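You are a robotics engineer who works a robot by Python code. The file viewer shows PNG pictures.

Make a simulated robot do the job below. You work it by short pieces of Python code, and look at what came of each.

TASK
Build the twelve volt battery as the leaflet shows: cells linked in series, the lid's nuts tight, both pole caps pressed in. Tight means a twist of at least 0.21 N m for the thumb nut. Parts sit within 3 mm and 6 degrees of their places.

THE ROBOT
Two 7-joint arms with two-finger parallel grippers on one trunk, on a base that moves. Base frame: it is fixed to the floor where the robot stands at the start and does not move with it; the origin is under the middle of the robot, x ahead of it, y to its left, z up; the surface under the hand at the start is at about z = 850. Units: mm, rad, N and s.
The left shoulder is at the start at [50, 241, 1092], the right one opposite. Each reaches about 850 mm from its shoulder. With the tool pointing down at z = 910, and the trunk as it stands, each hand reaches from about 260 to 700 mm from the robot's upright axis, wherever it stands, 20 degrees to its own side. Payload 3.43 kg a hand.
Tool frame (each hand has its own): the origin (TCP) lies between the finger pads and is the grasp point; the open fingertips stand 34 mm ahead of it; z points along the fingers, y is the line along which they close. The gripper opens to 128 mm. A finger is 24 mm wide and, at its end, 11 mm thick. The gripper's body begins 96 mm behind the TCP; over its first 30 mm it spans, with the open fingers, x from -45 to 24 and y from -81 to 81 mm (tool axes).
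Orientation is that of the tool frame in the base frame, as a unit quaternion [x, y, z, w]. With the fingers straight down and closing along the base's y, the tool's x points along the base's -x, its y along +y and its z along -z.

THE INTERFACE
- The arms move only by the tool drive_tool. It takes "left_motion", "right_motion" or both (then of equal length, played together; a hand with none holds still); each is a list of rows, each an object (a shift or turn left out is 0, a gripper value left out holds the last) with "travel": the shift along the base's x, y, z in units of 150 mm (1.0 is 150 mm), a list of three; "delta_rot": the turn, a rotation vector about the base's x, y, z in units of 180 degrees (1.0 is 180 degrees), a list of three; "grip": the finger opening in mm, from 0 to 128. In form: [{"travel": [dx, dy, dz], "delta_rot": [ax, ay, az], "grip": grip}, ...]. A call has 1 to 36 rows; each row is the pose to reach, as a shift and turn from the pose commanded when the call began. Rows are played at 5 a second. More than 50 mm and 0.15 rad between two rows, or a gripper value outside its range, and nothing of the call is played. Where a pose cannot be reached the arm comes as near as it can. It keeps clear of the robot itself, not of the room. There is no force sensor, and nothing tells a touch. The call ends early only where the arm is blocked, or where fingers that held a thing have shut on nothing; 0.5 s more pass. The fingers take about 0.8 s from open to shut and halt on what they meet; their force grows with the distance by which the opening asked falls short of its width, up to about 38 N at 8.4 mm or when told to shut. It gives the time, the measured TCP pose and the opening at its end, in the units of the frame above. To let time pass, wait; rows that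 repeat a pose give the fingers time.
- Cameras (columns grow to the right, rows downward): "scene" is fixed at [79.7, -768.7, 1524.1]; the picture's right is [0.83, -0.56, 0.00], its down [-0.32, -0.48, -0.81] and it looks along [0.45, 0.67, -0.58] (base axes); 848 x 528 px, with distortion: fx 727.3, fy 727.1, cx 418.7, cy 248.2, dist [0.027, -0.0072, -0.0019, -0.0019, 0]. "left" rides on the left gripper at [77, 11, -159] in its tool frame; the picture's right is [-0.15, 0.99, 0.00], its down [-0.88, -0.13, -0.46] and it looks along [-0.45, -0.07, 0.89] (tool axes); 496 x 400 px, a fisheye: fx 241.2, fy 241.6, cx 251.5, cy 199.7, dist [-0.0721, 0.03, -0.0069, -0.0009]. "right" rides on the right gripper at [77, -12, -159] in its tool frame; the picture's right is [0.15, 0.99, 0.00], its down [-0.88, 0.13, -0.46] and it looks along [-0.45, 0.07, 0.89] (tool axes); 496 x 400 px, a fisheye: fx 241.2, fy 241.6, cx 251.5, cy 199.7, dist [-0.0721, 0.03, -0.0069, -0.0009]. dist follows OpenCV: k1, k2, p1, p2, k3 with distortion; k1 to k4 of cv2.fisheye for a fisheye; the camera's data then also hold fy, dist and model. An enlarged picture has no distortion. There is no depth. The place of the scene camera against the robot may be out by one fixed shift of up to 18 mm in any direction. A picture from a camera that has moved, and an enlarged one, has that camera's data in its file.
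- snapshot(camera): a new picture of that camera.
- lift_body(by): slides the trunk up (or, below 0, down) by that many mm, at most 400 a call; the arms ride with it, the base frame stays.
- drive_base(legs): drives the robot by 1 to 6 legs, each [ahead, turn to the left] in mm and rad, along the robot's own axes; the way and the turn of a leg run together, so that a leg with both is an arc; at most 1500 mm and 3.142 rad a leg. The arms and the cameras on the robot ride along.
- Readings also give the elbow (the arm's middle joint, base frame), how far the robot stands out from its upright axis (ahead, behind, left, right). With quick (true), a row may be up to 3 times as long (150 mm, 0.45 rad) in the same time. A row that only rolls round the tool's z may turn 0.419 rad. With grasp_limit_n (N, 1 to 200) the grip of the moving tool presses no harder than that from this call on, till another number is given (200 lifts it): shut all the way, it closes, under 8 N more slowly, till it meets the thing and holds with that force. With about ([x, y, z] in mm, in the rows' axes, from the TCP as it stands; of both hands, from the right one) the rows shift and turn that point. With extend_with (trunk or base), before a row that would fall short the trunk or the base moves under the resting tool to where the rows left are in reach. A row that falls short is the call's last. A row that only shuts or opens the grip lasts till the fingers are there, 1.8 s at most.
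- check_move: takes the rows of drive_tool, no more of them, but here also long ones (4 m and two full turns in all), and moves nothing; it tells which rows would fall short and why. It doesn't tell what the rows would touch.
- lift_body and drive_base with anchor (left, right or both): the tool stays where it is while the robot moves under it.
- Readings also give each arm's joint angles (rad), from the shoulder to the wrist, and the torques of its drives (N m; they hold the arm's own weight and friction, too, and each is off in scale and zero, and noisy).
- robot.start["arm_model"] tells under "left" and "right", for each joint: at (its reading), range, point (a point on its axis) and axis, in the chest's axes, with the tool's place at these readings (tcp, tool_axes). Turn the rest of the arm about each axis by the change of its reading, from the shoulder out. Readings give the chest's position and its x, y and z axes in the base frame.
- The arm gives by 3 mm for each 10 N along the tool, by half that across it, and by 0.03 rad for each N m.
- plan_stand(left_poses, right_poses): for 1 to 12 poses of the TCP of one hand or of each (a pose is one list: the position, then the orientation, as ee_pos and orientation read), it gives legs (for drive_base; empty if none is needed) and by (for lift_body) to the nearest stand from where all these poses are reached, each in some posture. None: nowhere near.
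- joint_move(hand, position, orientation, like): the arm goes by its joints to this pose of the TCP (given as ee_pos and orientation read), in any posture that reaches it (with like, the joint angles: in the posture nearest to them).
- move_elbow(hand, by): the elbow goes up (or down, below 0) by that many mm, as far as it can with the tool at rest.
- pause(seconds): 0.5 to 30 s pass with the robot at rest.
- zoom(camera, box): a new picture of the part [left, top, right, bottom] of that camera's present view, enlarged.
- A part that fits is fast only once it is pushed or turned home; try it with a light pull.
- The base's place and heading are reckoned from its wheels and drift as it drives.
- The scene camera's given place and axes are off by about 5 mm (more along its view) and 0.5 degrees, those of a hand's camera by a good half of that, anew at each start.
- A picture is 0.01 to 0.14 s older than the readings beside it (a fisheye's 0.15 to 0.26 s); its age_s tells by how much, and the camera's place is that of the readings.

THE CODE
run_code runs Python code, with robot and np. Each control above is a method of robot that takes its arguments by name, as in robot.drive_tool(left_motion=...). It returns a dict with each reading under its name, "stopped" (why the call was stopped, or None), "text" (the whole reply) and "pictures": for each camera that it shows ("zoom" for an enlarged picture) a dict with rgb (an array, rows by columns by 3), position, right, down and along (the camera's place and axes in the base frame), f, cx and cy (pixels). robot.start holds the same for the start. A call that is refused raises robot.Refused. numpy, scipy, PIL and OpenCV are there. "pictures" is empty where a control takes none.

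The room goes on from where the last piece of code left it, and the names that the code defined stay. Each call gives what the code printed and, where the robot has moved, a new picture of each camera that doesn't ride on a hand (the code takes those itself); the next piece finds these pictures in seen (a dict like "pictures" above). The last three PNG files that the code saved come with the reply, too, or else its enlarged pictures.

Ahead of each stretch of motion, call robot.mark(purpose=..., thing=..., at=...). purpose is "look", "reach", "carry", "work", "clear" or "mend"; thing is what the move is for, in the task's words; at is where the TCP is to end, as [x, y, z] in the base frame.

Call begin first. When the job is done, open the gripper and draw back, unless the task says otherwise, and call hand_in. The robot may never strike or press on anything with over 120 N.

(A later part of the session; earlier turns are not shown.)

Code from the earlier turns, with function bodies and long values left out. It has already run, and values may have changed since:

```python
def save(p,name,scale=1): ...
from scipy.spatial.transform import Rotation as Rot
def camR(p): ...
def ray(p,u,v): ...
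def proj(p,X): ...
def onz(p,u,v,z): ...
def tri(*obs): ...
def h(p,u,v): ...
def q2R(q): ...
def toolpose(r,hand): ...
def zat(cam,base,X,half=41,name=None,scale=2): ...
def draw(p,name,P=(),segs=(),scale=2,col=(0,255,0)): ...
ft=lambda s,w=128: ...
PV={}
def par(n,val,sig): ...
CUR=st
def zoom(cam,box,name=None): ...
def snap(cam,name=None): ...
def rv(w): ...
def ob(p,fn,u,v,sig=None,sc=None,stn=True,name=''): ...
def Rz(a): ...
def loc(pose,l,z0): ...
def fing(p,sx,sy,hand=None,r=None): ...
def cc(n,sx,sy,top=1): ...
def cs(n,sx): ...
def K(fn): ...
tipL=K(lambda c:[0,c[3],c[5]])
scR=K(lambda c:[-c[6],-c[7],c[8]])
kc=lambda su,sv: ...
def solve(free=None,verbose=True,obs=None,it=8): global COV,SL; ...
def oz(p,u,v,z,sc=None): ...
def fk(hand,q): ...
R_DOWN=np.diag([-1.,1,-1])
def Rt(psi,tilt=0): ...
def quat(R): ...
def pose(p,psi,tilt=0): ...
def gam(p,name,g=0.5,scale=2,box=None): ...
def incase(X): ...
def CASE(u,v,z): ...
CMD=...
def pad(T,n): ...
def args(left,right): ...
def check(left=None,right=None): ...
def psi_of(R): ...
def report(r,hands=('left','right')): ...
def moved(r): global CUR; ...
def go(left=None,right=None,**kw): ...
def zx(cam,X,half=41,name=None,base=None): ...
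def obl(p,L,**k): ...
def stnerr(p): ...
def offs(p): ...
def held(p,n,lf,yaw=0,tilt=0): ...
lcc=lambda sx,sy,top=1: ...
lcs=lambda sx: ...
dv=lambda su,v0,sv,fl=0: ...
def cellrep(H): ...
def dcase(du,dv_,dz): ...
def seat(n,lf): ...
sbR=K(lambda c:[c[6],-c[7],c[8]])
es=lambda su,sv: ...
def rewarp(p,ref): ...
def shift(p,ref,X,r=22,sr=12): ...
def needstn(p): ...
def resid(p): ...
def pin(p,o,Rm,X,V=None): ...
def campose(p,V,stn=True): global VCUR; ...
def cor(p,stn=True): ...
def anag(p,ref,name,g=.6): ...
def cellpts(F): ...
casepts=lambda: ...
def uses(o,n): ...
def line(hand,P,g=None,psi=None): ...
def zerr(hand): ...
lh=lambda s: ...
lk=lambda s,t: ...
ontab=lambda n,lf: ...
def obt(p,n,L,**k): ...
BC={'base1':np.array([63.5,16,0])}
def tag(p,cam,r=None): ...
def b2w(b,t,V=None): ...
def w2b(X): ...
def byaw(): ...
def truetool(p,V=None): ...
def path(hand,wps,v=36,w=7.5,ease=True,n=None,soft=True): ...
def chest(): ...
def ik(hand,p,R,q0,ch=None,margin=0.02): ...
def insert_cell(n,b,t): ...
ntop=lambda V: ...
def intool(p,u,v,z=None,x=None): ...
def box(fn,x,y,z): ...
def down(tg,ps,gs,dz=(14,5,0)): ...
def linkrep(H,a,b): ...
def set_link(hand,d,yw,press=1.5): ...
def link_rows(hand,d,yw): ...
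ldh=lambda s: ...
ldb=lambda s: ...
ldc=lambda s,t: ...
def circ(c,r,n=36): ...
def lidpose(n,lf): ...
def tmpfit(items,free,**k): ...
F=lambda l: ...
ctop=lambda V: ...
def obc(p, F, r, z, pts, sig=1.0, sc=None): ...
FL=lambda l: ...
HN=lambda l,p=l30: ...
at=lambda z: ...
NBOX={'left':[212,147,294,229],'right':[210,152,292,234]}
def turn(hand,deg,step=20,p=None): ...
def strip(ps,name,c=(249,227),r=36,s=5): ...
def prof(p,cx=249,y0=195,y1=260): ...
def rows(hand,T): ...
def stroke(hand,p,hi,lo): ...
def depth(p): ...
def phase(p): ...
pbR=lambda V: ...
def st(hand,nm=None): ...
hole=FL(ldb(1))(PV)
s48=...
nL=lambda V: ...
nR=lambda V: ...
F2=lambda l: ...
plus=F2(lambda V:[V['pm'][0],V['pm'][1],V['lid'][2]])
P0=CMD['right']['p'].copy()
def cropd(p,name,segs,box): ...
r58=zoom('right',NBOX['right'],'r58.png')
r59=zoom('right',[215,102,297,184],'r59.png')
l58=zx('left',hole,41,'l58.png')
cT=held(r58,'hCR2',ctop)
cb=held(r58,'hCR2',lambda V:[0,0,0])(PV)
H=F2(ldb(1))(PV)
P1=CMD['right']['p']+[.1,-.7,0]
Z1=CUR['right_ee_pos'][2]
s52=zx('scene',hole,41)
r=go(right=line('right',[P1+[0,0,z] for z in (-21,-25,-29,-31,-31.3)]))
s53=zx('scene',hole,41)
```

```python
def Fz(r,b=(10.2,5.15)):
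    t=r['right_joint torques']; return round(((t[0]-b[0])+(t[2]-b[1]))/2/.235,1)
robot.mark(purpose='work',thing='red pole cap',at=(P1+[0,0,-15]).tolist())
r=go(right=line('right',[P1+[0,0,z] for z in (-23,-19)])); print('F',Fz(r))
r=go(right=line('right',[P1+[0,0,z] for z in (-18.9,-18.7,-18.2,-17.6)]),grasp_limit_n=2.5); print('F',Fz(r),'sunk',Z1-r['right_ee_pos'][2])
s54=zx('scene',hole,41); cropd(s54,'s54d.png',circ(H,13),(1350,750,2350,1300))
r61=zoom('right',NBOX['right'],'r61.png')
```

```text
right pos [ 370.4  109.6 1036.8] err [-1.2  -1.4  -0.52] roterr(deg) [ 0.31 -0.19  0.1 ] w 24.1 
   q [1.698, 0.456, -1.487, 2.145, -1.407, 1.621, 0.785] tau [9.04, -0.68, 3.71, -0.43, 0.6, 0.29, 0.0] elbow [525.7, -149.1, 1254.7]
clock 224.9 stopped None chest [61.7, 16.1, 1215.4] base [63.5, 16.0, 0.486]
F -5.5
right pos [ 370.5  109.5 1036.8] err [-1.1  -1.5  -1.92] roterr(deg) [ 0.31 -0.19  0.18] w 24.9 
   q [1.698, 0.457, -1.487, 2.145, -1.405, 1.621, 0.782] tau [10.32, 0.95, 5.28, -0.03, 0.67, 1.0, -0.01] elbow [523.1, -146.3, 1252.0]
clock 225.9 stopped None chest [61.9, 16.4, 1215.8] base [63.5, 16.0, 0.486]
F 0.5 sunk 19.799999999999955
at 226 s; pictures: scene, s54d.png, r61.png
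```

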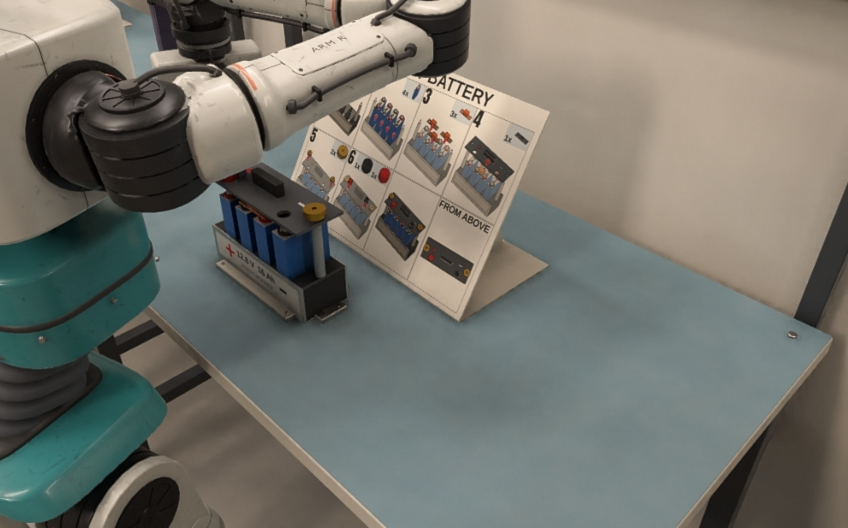

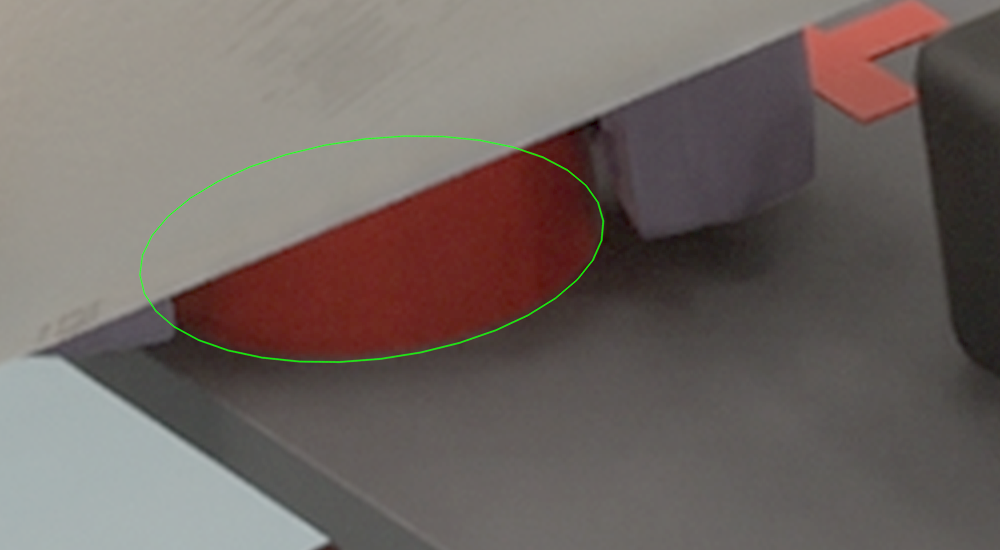

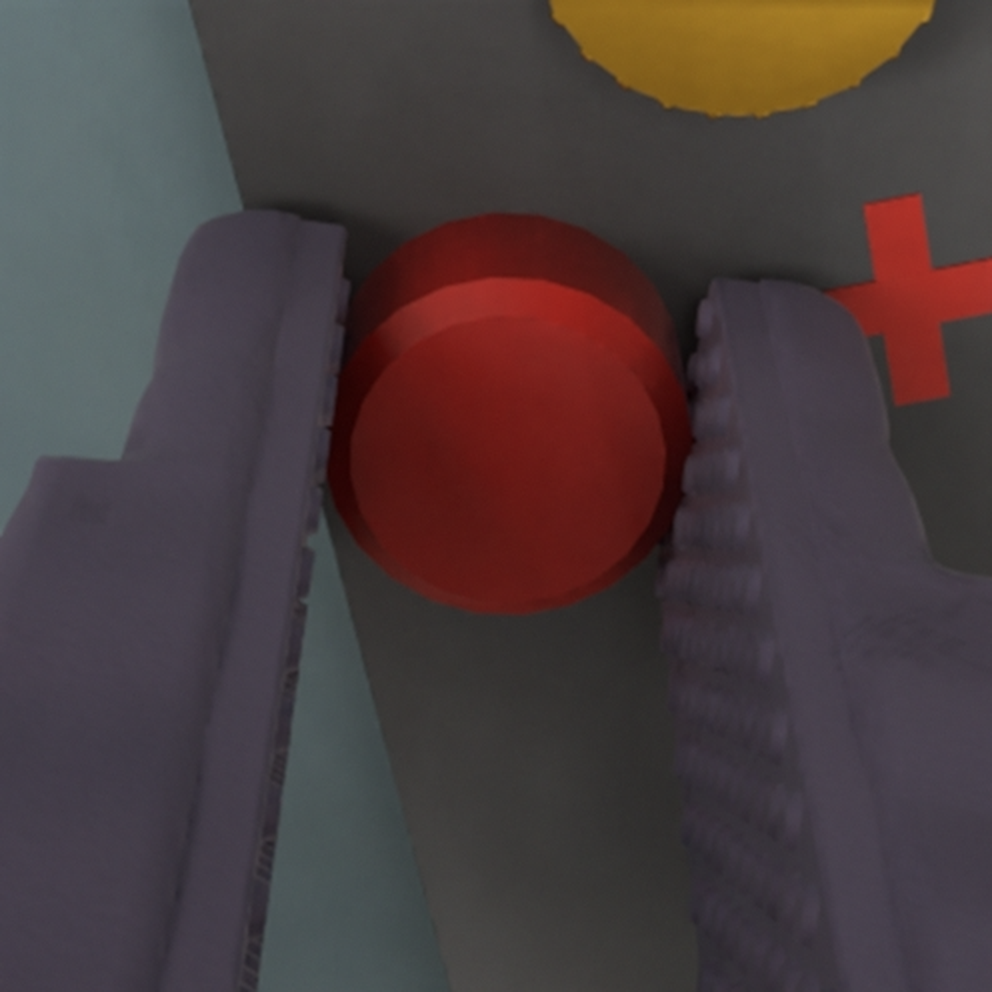

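```python
AM=robot.start['arm_model']; print(AM['right'].keys() if isinstance(AM['right'],dict) else AM['right']); print(str(AM['right'])[:900]); print(CUR['chest axes'])
```

```text
dict_keys(['at', 'range', 'point', 'axis', 'slides', 'tcp', 'tool_axes'])
{'at': [1.61391, 1.02206, -1.16361, 1.66644, -1.50029, 2.00992, -2.4768], 'range': [[-1.15192, 2.96706], [-0.40143, 2.56563], [-2.56563, 2.56563], [0.03491, 2.51327], [-2.86234, 2.86234], [-2.00713, 2.00713], [-3.00197, 3.00197]], 'point': [[50.0, -176.7, 0.0], [50.0, -241.1, 0.0], [98.5, -320.5, 2.1], [226.8, -496.1, 15.6], [307.1, -458.5, 57.7], [452.4, -344.7, 144.4], [452.4, -344.6, 89.4]], 'axis': [[0.0, -1.0, 0.0], [0.0431, 0.0, -0.9991], [0.5211, -0.8532, 0.0225], [-0.3772, -0.2066, 0.9028], [0.7124, 0.5583, 0.4253], [-0.617, 0.787, 0.0004], [-0.0001, 0.0004, -1.0]], 'slides': [False, False, False, False, False, False, False], 'tcp': [452.4, -344.6, -91.6], 'tool_axes': [[-1.0, -0.0001, 0.0001], [-0.0001, 1.0, 0.0004], [-0.0001, 0.0004, -1.0]]}
[[0.8853, 0.465, -0.0004], [-0.465, 0.8853, -0.0003], [0.0002, 0.0005, 1.0]]
at 226 s; pictures: none, as the robot has not moved
```

```python
def jac(hand,q,tipz=28):
    m=AM[hand];P=np.array(m['point']+[m['tcp']],float);A=np.array(m['axis']+[m['tool_axes'][2]],float)
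    for i in range(7):
        R=rv(A[i]/np.linalg.norm(A[i])*(q[i]-m['at'][i])); P[i+1:]=P[i]+(P[i+1:]-P[i])@R.T; A[i+1:]=A[i+1:]@R.T
    X=P[7]+tipz*A[7]; C=np.array(CUR['chest axes']).T
    return np.array([np.r_[C@np.cross(A[i],(X-P[i])/1000),C@A[i]] for i in range(7)])
def force(hand,q,tau,b):
    J=jac(hand,q);s=np.array([.35,.4,.2,.2,.06,.08,.05]);A=np.vstack([J/s[:,None],np.diag([0,0,0,1/.08,1/.08,1/.08])]);y=np.r_[(np.array(tau)-b)/s,np.zeros(6)]
    x=np.linalg.lstsq(A,y,rcond=None)[0]; return np.round(x[:3],1)
B0=np.mean([[10.61,0.45,5.18,-0.87,0.03,0.1,0.02],[9.91,-0.44,4.92,-1.22,-0.05,0.02,0.03]],0)
q=CUR['right_joint angles']
for nm,t in dict(ins1=[8.56,-0.32,3.21,-0.21,0.46,0.06,-0.04],press1=[4.38,-1.13,-0.6,0.24,0.31,-0.41,-0.03],neut1=[9.36,0.25,4.31,0.1,0.47,0.16,0.01],pull1=[10.12,0.25,5.38,-1.01,0.15,-0.15,-0.03],ins2=[8.92,-0.52,4.01,0.06,0.46,0.25,0.04],press2=[1.95,-1.89,-2.84,0.44,0.14,-0.51,0.0],neut2=[9.04,-0.68,3.71,-0.43,0.6,0.29,0.0],now=CUR['right_joint torques']).items(): print(nm,force('right',q,t,B0))
print(jac('right',q))
```

```text
ins1 [-1.4 -1.  -5.8]
press1 [ -1.9   0.9 -21.1]
neut1 [-1.5 -1.6 -1.9]
pull1 [-0.8  0.3  0.7]
ins2 [-1.4 -1.7 -3.1]
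press2 [ -1.7   1.8 -29.9]
neut2 [-1.3 -1.8 -3.2]
now [-0.3 -4.6  3.6]
[[ 0.18  0.1   0.27  0.47 -0.89  0.  ]
 [ 0.27 -0.13  0.02  0.11  0.06 -0.99]
 [-0.04  0.22  0.28  0.99  0.02  0.11]
 [-0.22 -0.18 -0.05 -0.11 -0.14  0.98]
 [-0.22 -0.15 -0.   -0.57  0.82  0.05]
 [ 0.15 -0.22 -0.   -0.82 -0.57 -0.01]
 [-0.    0.    0.    0.    0.01 -1.  ]]
at 226 s; pictures: none, as the robot has not moved
```

```python
robot.mark(purpose='work',thing='red pole cap',at=(P1+[0,.7,-17]).tolist())
r=go(right=line('right',[P1+[0.05,.4,-17.3],P1+[0.1,.7,-17.1]])); print('F',force('right',r['right_joint angles'],r['right_joint torques'],B0),'sunk',Z1-r['right_ee_pos'][2])
s55=zx('scene',hole,41); cropd(s55,'s55d.png',circ(H,13),(1350,750,2350,1300))
r62=zoom('right',NBOX['right'],'r62.png')
```

```text
right pos [ 370.5  109.6 1036.8] err [-1.2  -2.1  -2.42] roterr(deg) [ 0.06 -0.25  0.02] w 24.9 
   q [1.696, 0.454, -1.487, 2.142, -1.405, 1.623, 0.782] tau [11.08, 0.14, 5.28, -0.56, 0.34, 0.29, 0.02] elbow [524.4, -146.3, 1255.6]
clock 226.4 stopped None chest [62.0, 16.1, 1215.9] base [63.5, 15.9, 0.486]
F [-0.7 -1.6  2.4] sunk 19.799999999999955
at 226 s; pictures: scene, s55d.png, r62.png
```

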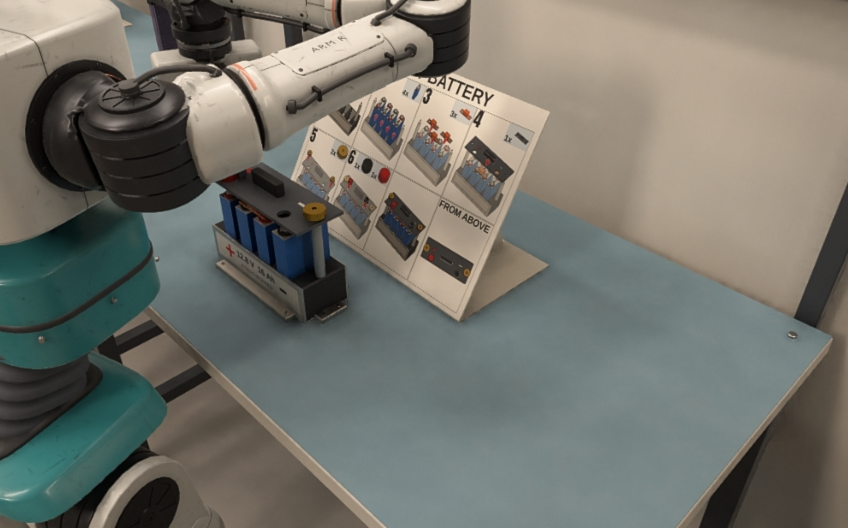

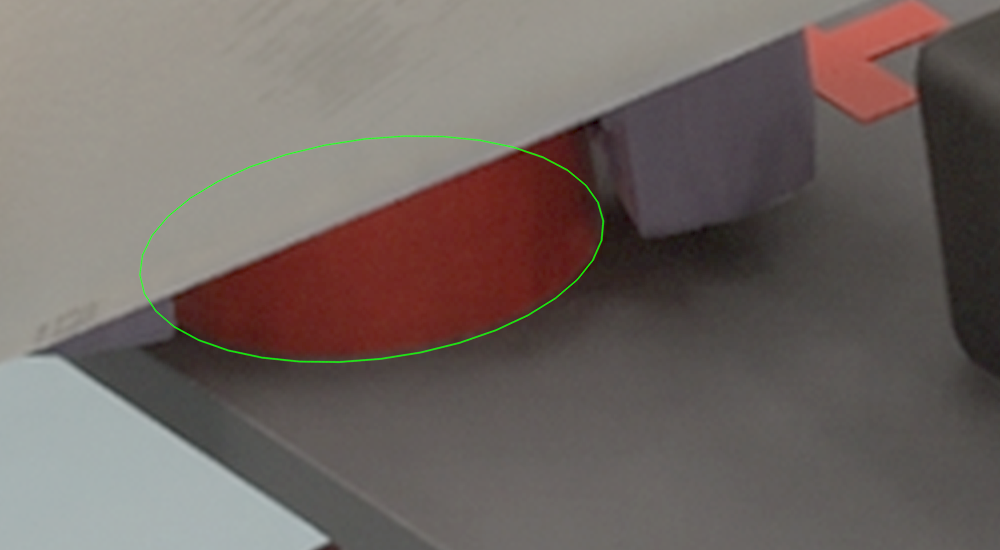

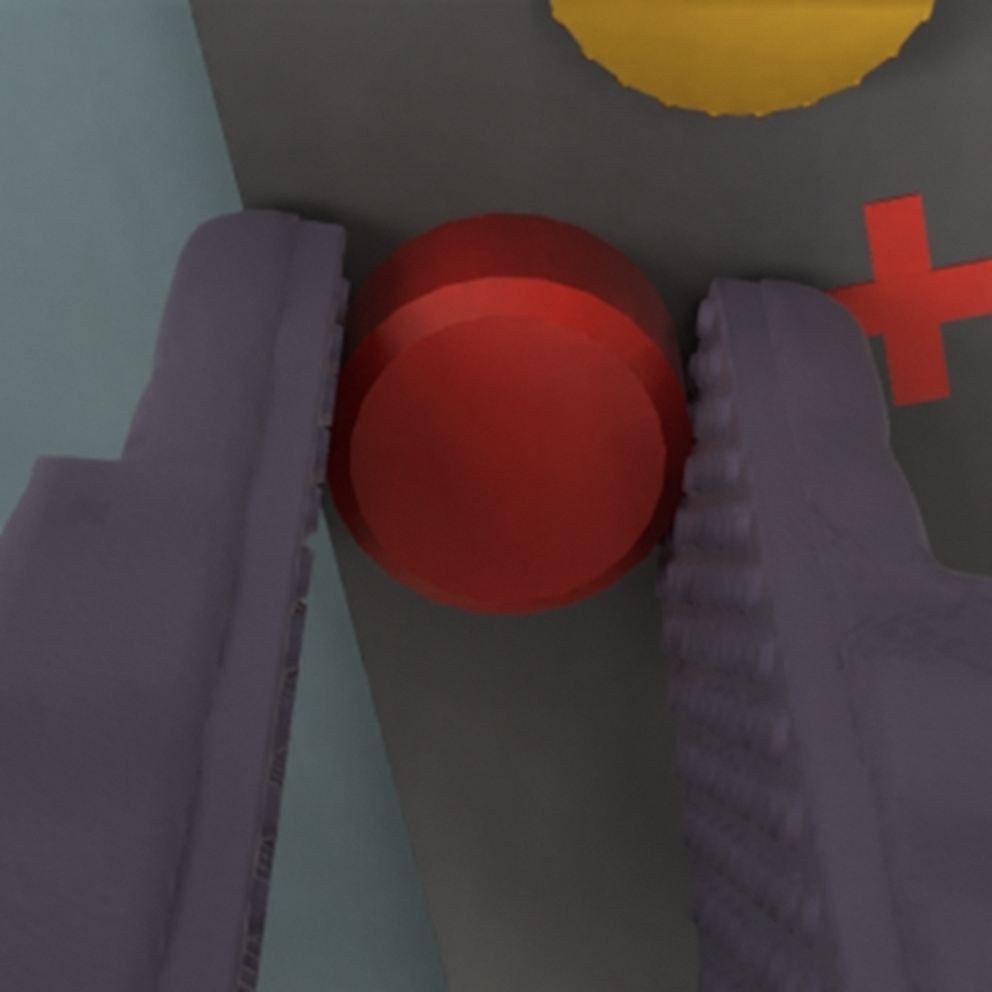

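```python
zt=PV['zt'][0]
Q=lambda psi: Rot.from_matrix(Rt(psi)).as_quat().tolist()
HB=F2(ldb(-1))(PV)
poses=[[696,337,zt+42]+Q(0),[690,385,985]+Q(0),[696,337,zt+80]+Q(0),list(HB+[0,0,25])+Q(-59),list(HB+[0,0,85])+Q(-59)]
ps=robot.plan_stand(left_poses=[[float(x) for x in p] for p in poses]); print(ps if ps is None else {k:v for k,v in ps.items() if k!='pictures'})
print(CUR['left_joint angles'],CUR["left joints allow a turn about the tool's z of"],CUR['left_elbow'],CUR['stands out'])
l59=snap('left','l59.png')
l60=zx('left',[696,337,zt+60],70,'l60.png')
```

```text
{'stopped': None, 'text': 'legs: [[0.0, -1.571], [-150.0, 0.0]]\nby: 0.0', 'legs': [[0.0, -1.571], [-150.0, 0.0]], 'by': 0.0}
Traceback (most recent call last):
  File "code119", line 6, in <module>
    print(CUR['left_joint angles'],CUR["left joints allow a turn about the tool's z of"],CUR['left_elbow'],CUR['stands out'])
                                   ~~~^^^^^^^^^^^^^^^^^^^^^^^^^^^^^^^^^^^^^^^^^^^^^^^^^^
KeyError: "left joints allow a turn about the tool's z of"
at 226 s; pictures: scene
```

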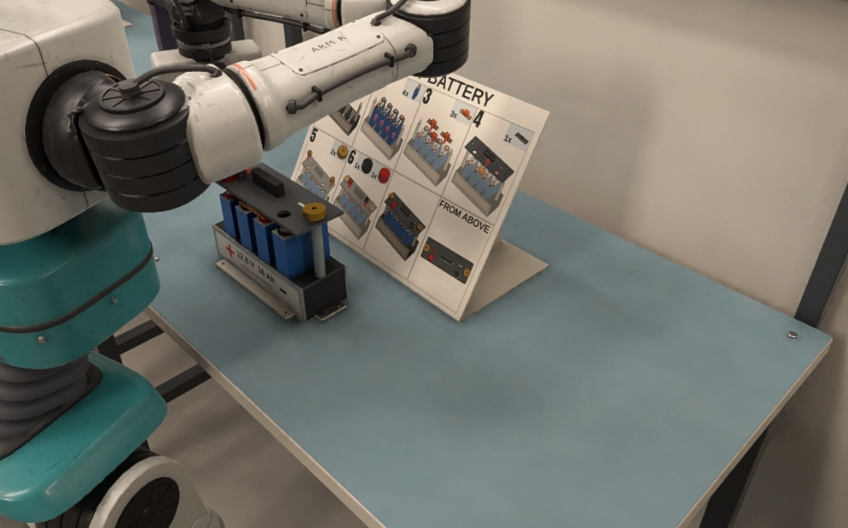

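```python
print(CUR['left_joint angles'],CUR['left_elbow'],CUR['stands out'],AM['left']['range'])
l59=snap('left','l59.png')
Cb=np.array([63.5,16,0]); h0=np.degrees(.486)
pr=CMD['right']['p'].copy()
TR=path('right',[(pr+[0,0,2],-100,42),(pr+[0,0,45],-100,42),([400,-20,1092],-90,42),([450,-230,1092],-70,42)])
for h in (-3,-8,-13):
    d=h0-h; tr=lambda X:Cb+Rz(np.radians(d))@(np.array(X,float)-Cb)
    W=[([400,335,1085],10),([560,400,1050],5),([685,380,975],0),([696,337,zt+72],0),([696,337,zt+42],0),([690,350,zt+80],0),([560,380,1050],-5),([430,200,1090],-30),(HB+[0,0,85],-59),(HB+[0,0,25],-59)]
    T=np.array([np.r_[tr(p),a+d,44,0] for p,a in W])
    print(h); c=check(left=T,right=TR[[2,-1]])
    print({k:v for k,v in c.items() if k not in('text','pictures')})
```

```text
[1.77, 0.571, -1.494, 1.721, -1.372, 1.728, -2.279] [159.1, 508.3, 1268.8] [497.0, 280.0, 453.0, 415.0] [[-1.15192, 2.96706], [-0.40143, 2.56563], [-2.56563, 2.56563], [0.03491, 2.51327], [-2.86234, 2.86234], [-2.00713, 2.00713], [-3.00197, 3.00197]]
-3
every row is in reach
{'stopped': None, 'every row is in reach': ''}
-8
every row is in reach
{'stopped': None, 'every row is in reach': ''}
-13
every row is in reach
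{'stopped': None, 'every row is in reach': ''}
at 226 s; pictures: scene, l59.png
```

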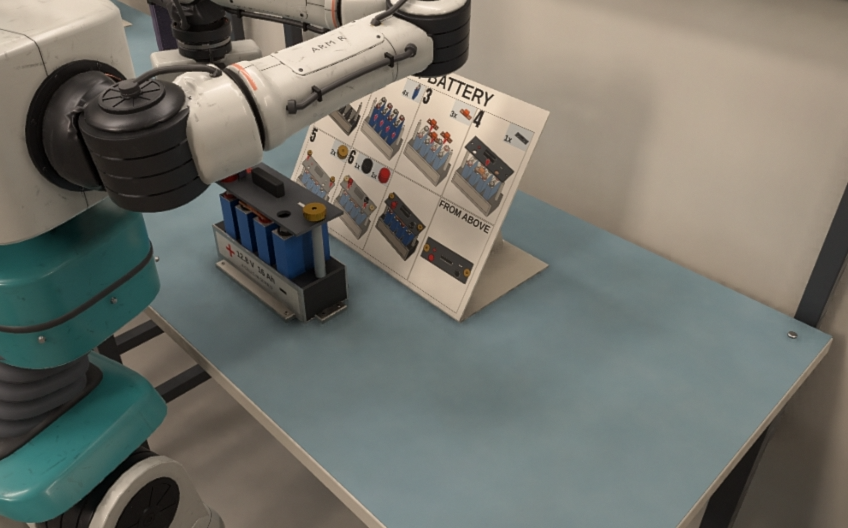

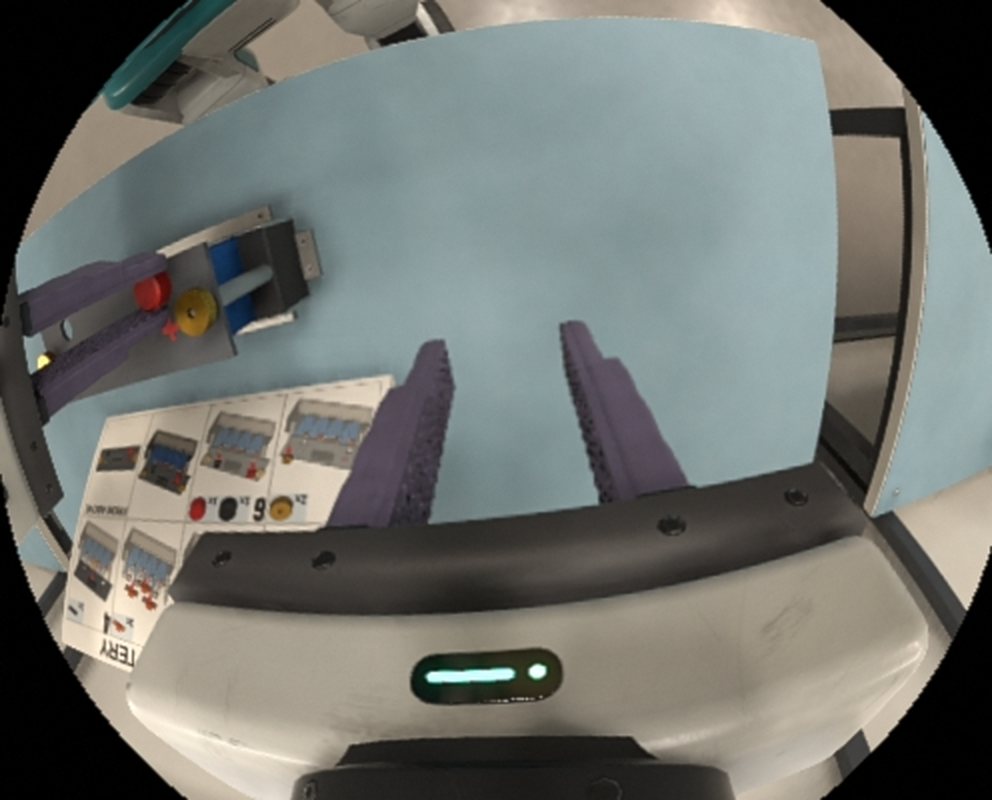

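```python
pr=CMD['right']['p'].copy()
robot.mark(purpose='clear',thing='red pole cap',at=[480,-10,1090])
r=go(right=np.array([np.r_[pr+[0,0,-1.0],-100,40,0]]),grasp_limit_n=200)
if r['right_gripper_width']>33:
    T=path('right',[(pr+[1,-1,32],-100,42),([410,70,1088],-110,42),([480,-10,1090],-130,42)])
    c=check(right=T)
    if 'every row is in reach' in c['text']: r=go(right=T)
l61=zx('left',hole,41,'l61.png')
s56=zx('scene',CASE(0,0,140),52,'s56.png')
sc_=snap('scene'); print([oz(sc_,u,v,zt) for u,v in ((831,339),(283,80),(386,527),(152,305))])
```

```text
right pos [ 370.2  110.9 1037.9] err [-1.5  -0.8  -0.32] roterr(deg) [ 0.22 -0.26  0.02] w 40.1 
   q [1.698, 0.454, -1.485, 2.142, -1.401, 1.625, 0.782] tau [10.27, -0.52, 4.97, -0.86, -0.04, 0.04, 0.04] elbow [524.4, -146.3, 1255.6]
clock 227.2 stopped None chest [61.8, 16.0, 1215.9] base [63.5, 16.0, 0.486]
every row is in reach
right pos [ 477.8  -10.5 1090. ] err [-2.2 -0.5  0. ] roterr(deg) [ 0.05 -0.1   0.16] w 43.0 
   q [1.784, 0.969, -1.419, 2.15, -1.29, 1.773, 0.827] tau [8.51, -0.77, 4.54, -1.1, -0.1, -0.06, -0.04] elbow [497.1, -302.5, 1259.8]
clock 229.4 stopped None chest [62.0, 15.3, 1215.7] base [63.5, 16.0, 0.486]
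[array([ 956.93, -472.73,  849.75]), array([739.15, 743.5 , 849.75]), array([ 317.65, -381.93,  849.75]), array([232.09,  99.35, 849.75])]
at 229 s; pictures: scene, l61.png, s56.png
```

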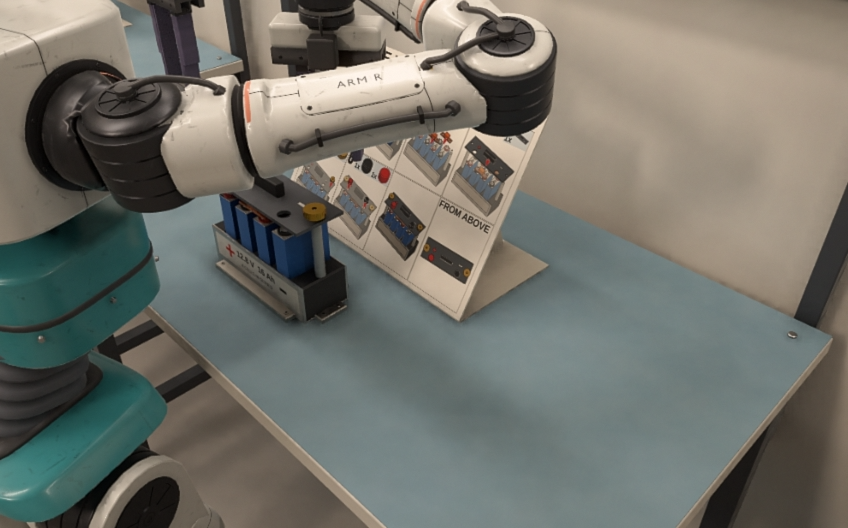

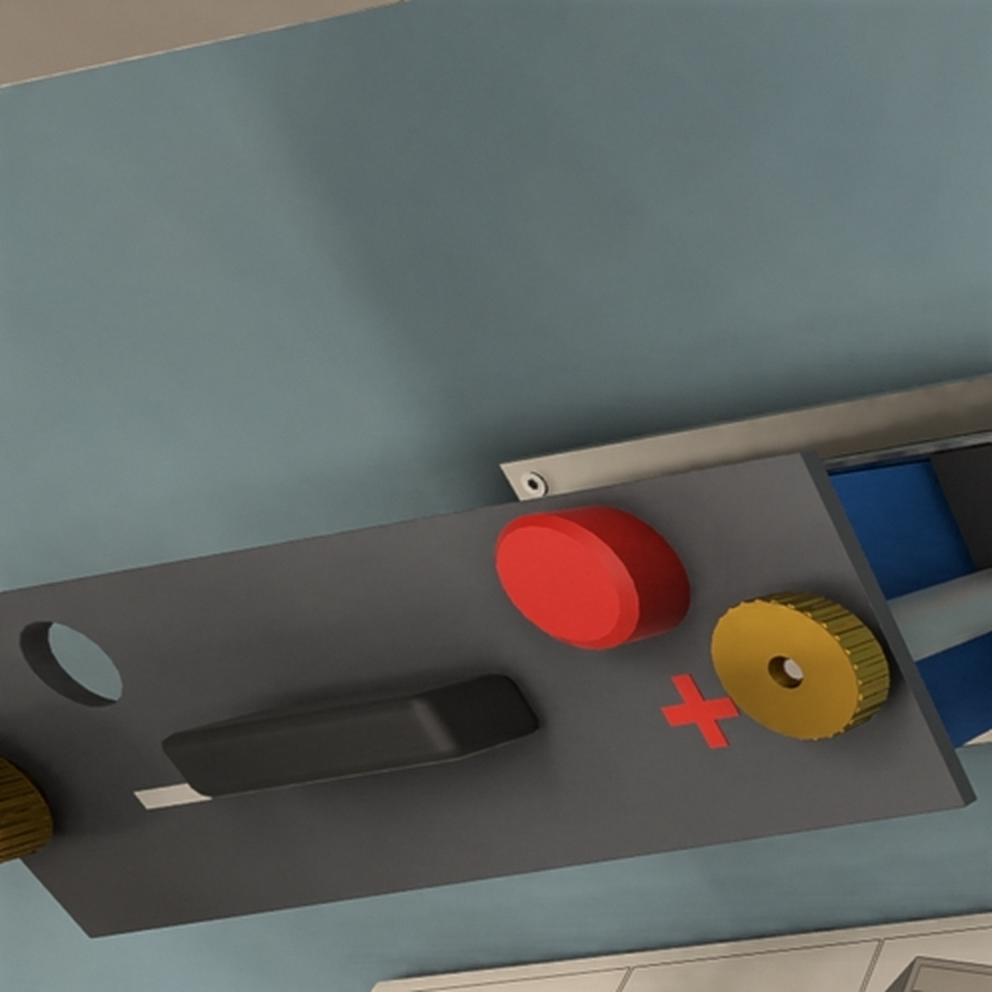

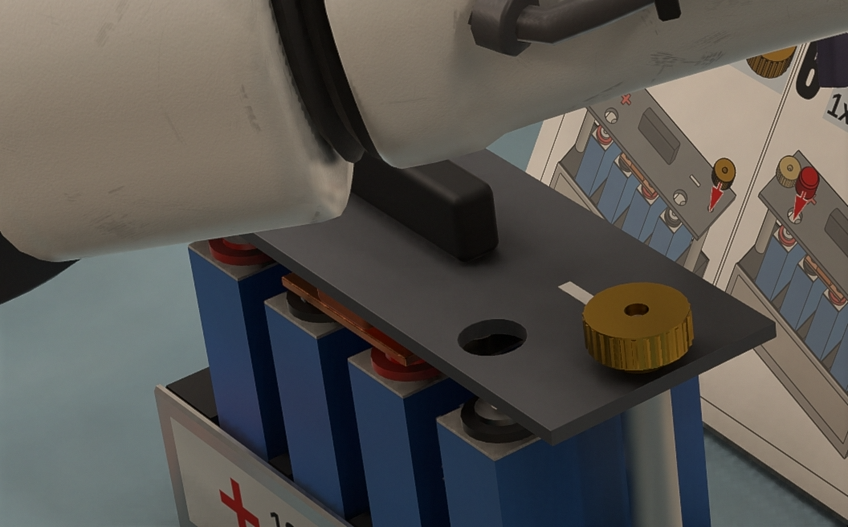

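```python
r63=snap('right','r63.png')
sc_=snap('scene')
segs=[]
for z in (850,):
    segs+=circ([63.5,16,z],180,72)+circ([63.5,16,z],140,72)
draw(cor(r63),'r63d.png',segs=segs)
draw(cor(sc_),'s57d.png',segs=segs)
l62=snap('left'); draw(cor(l62),'l62d.png',segs=segs)
```

```text
at 229 s; pictures: r63d.png, s57d.png, l62d.png
```

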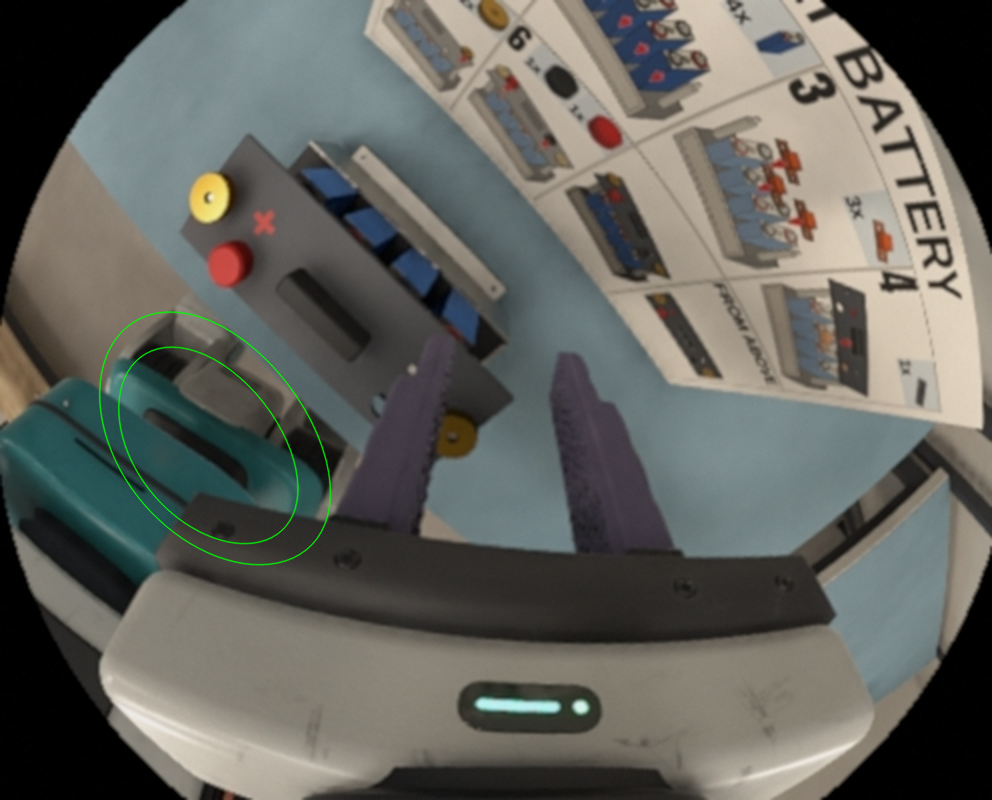

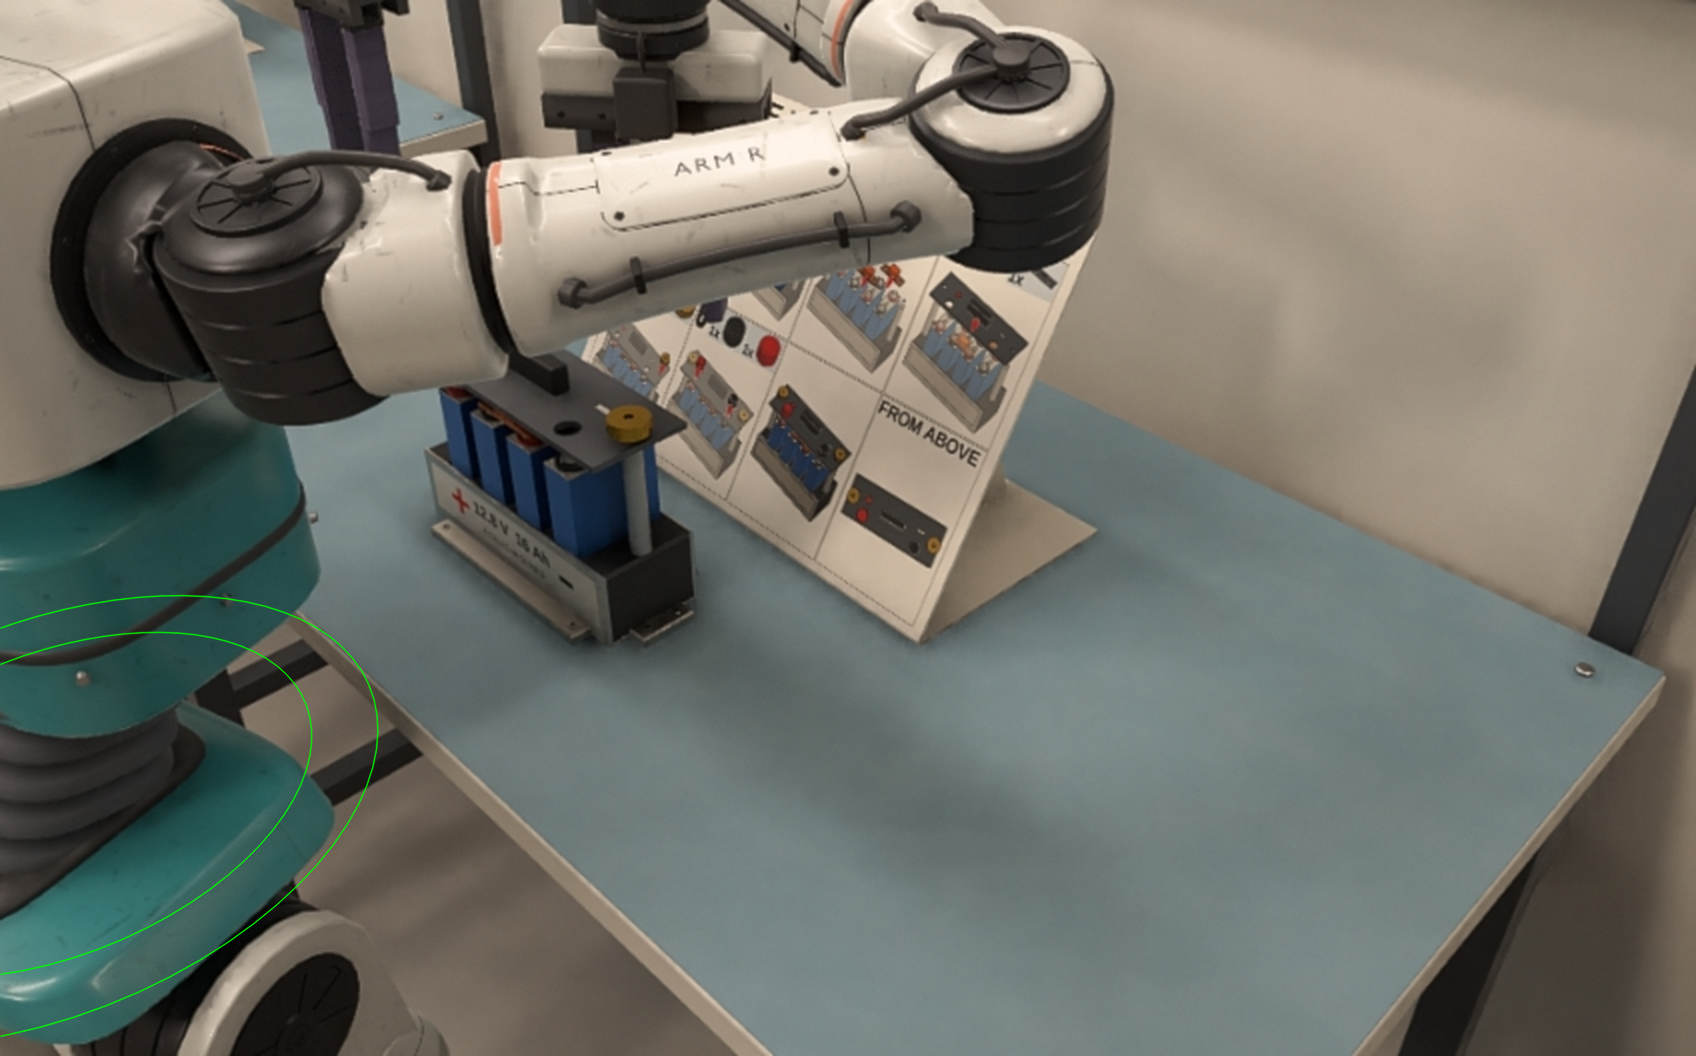

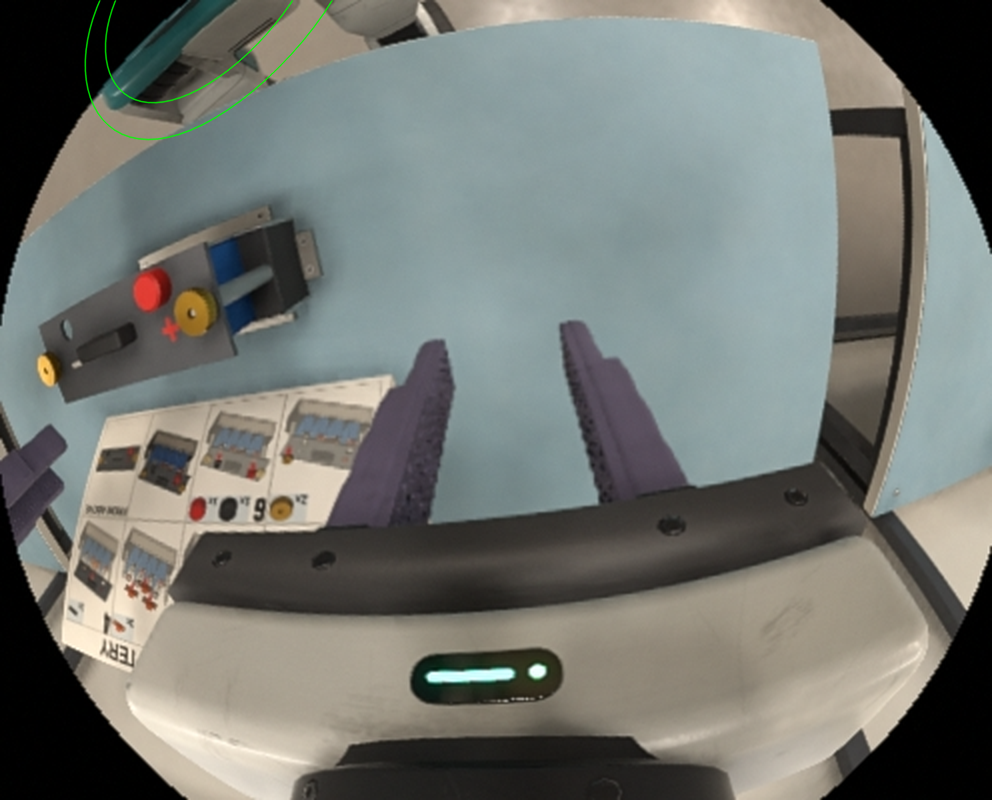

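```python
robot.mark(purpose='reach',thing='black pole cap',at=[696,337,float(zt+42)])
r=robot.drive_base(legs=[[0,-0.573]],anchor='left'); moved(r)
print(r['text'])
for hd in ('left','right'):
    t,R=toolpose(r,hd); v=np.degrees(Rot.from_matrix(R@R_DOWN.T).as_rotvec()); print(hd,t,v,np.degrees(Rot.from_matrix(R@Rt(v[2]).T).as_rotvec()))
```

```text
clock: 234.8
left_ee_pos: [402.6, 333.6, 1084.5]
left_orientation: [-0.083, 0.997, -0.001, -0.002]
left_gripper_width: 47.6
left_joint angles: [1.81, 1.468, -1.421, 2.251, -1.295, 1.854, -2.053]
left_joint torques: [3.21, -0.84, 4.62, -1.52, -0.06, -0.06, -0.1]
left_elbow: [212.3, 550.2, 1234.9]
right_ee_pos: [395.4, -236.0, 1088.5]
right_orientation: [0.99, 0.142, 0.003, 0.0]
right_gripper_width: 43.0
right_joint angles: [1.777, 0.97, -1.412, 2.152, -1.293, 1.773, 0.836]
right_joint torques: [8.76, -1.35, 4.72, -1.48, -0.04, 0.02, 0.03]
right_elbow: [245.5, -490.9, 1258.9]
trunk travel left (down, up): [-388.0, 13.0]
robot x, y, heading: [64.8, 12.7, -0.098]
stands out: [447.0, 280.0, 611.0, 547.0]
chest position: [62.1, 15.3, 1216.1]
chest axes: [[0.9953, -0.0973, 0.0], [0.0973, 0.9953, -0.0001], [0.0, 0.0001, 1.0]]
left [ 402.6  333.6 1084.5] [-0.11  0.23  9.52] [-0.13  0.22  0.  ]
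right [ 395.4 -236.  1088.5] [   0.5    -0.   -163.67] [ 0.05 -0.34 -0.  ]
at 235 s; pictures: scene
```

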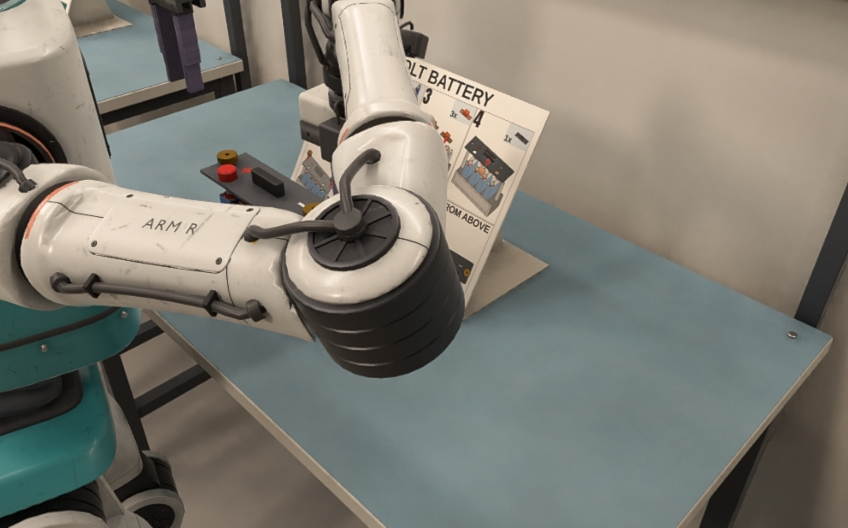

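```python
CMD['left']=dict(p=np.array([402.6,333.6,1085.]),psi=9.6,g=48.,tilt=0.)
CMD['right']=dict(p=np.array([396.4,-236.5,1090.]),psi=-163.6,g=42.,tilt=0.)
BASE='base2'; BC['base2']=np.array([64.8,12.7,0.]); par('base2',[0,0,0],[8,8,.03])
print(BC)
l63=zx('left',hole,41,'l63.png')
r64=zx('right',CASE(0,-40,150),41,'r64.png')
s58=zx('scene',hole,41,'s58.png')
```

```text
{'base1': array([63.5, 16. ,  0. ]), 'base2': array([64.8, 12.7,  0. ])}
at 235 s; pictures: l63.png, r64.png, s58.png
```

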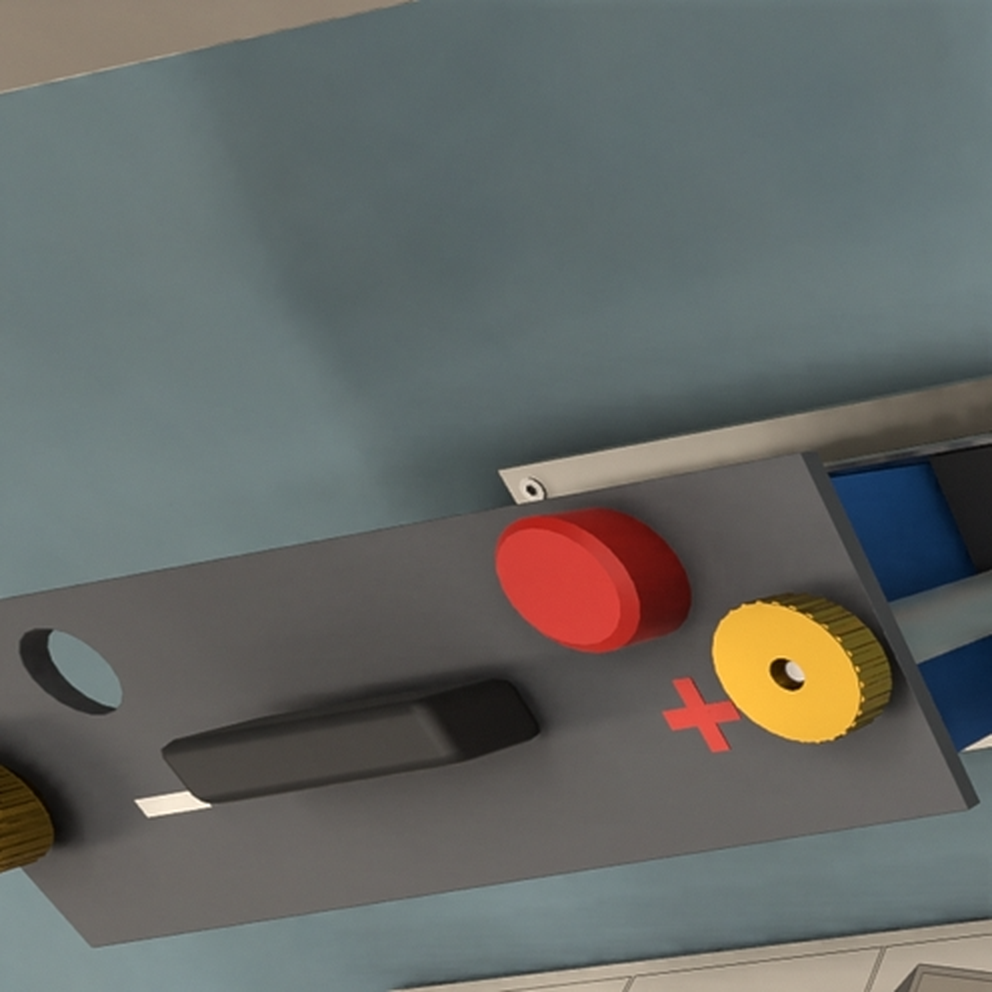

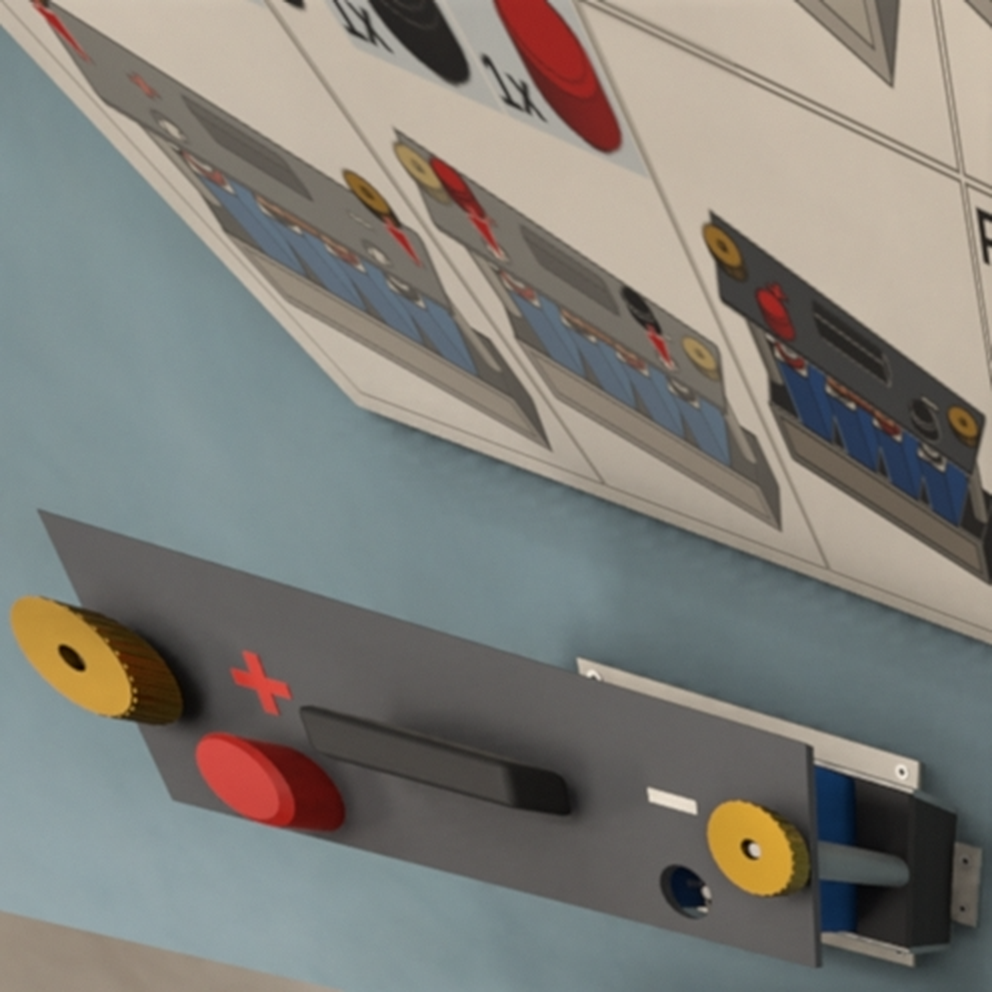

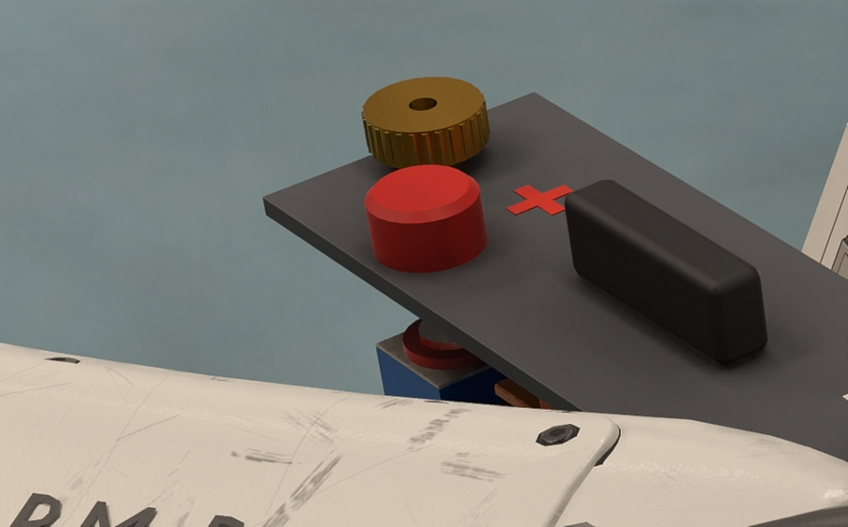

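```python
print(s58['position'],s48['position'])
par('cz',[15.],[2.]); par('mm',[-64.3,-8.2],[3,3])
rcT=F2(lambda V:[V['lid'][4],V['lid'][5],V['lid'][2]+V['cz'][0]]); minus=F2(lambda V:[V['mm'][0],V['mm'][1],V['lid'][2]])
obl(l63,[(nL,787,674.5),(F2(ldc(1,1)),801,454),(F2(ldc(1,-1)),968,809),(F2(ldc(-1,-1)),93,947),(plus,701,715),(F2(ldb(-1)),71.5,671),(scR,531,490),(rcT,558,585)])
obl(r64,[(nL,71.5,657.5),(nR,751,848.5),(F2(ldc(1,-1)),37,509),(F2(ldc(1,1)),173,799),(F2(ldc(-1,-1)),806,744),(F2(ldc(-1,1)),815,967),(plus,261,683),(minus,672,801),(F2(ldb(-1)),686,891),(sbR,901.5,771),(es(1,-1),965.5,861),(es(-1,-1),962,908.5)])
solve(verbose=['base2','cz','mm',l63['stn'],r64['stn']],it=3)
zt=PV['zt'][0]
cbp=w2b([PV['CB'][0],PV['CB'][1],zt+42.5]); print(cbp)
T=path('left',[([560,398,1052],6,46),([680,380,985],2,44),(cbp+[0,6,45],0,44),(cbp+[0,0,30],0,44)])
c=check(left=T); print(len(T))
draw(cor(s58),'s58d.png',segs=circ(F2(ldb(1))(PV),13)+circ(rcT(PV),11),P=[nL(PV),F2(ldc(1,1))(PV),F2(ldc(1,-1))(PV)])
```

```text
[  79.6 -768.6 1524.1] [  79.6 -768.7 1524.1]
base2 [ 0.2714 -1.3696  0.0077] +- [1.176 1.429 0.002]
cz [15.4316] +- [0.435]
mm [-63.8926  -7.8442] +- [0.612 0.57 ]
stn_left90 [ 0.5444 -0.1283  0.3198  0.0008 -0.0009 -0.0006] +- [1.199 1.123 0.885 0.002 0.002 0.002]
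stn_right90 [-0.5349  0.0802  1.0519 -0.0002  0.0005  0.002 ] +- [1.199 1.124 0.905 0.002 0.002 0.002]
rms 0.5808506143248643
[697.37 333.76 892.22]
every row is in reach
15
at 235 s; pictures: scene, s58d.png
```

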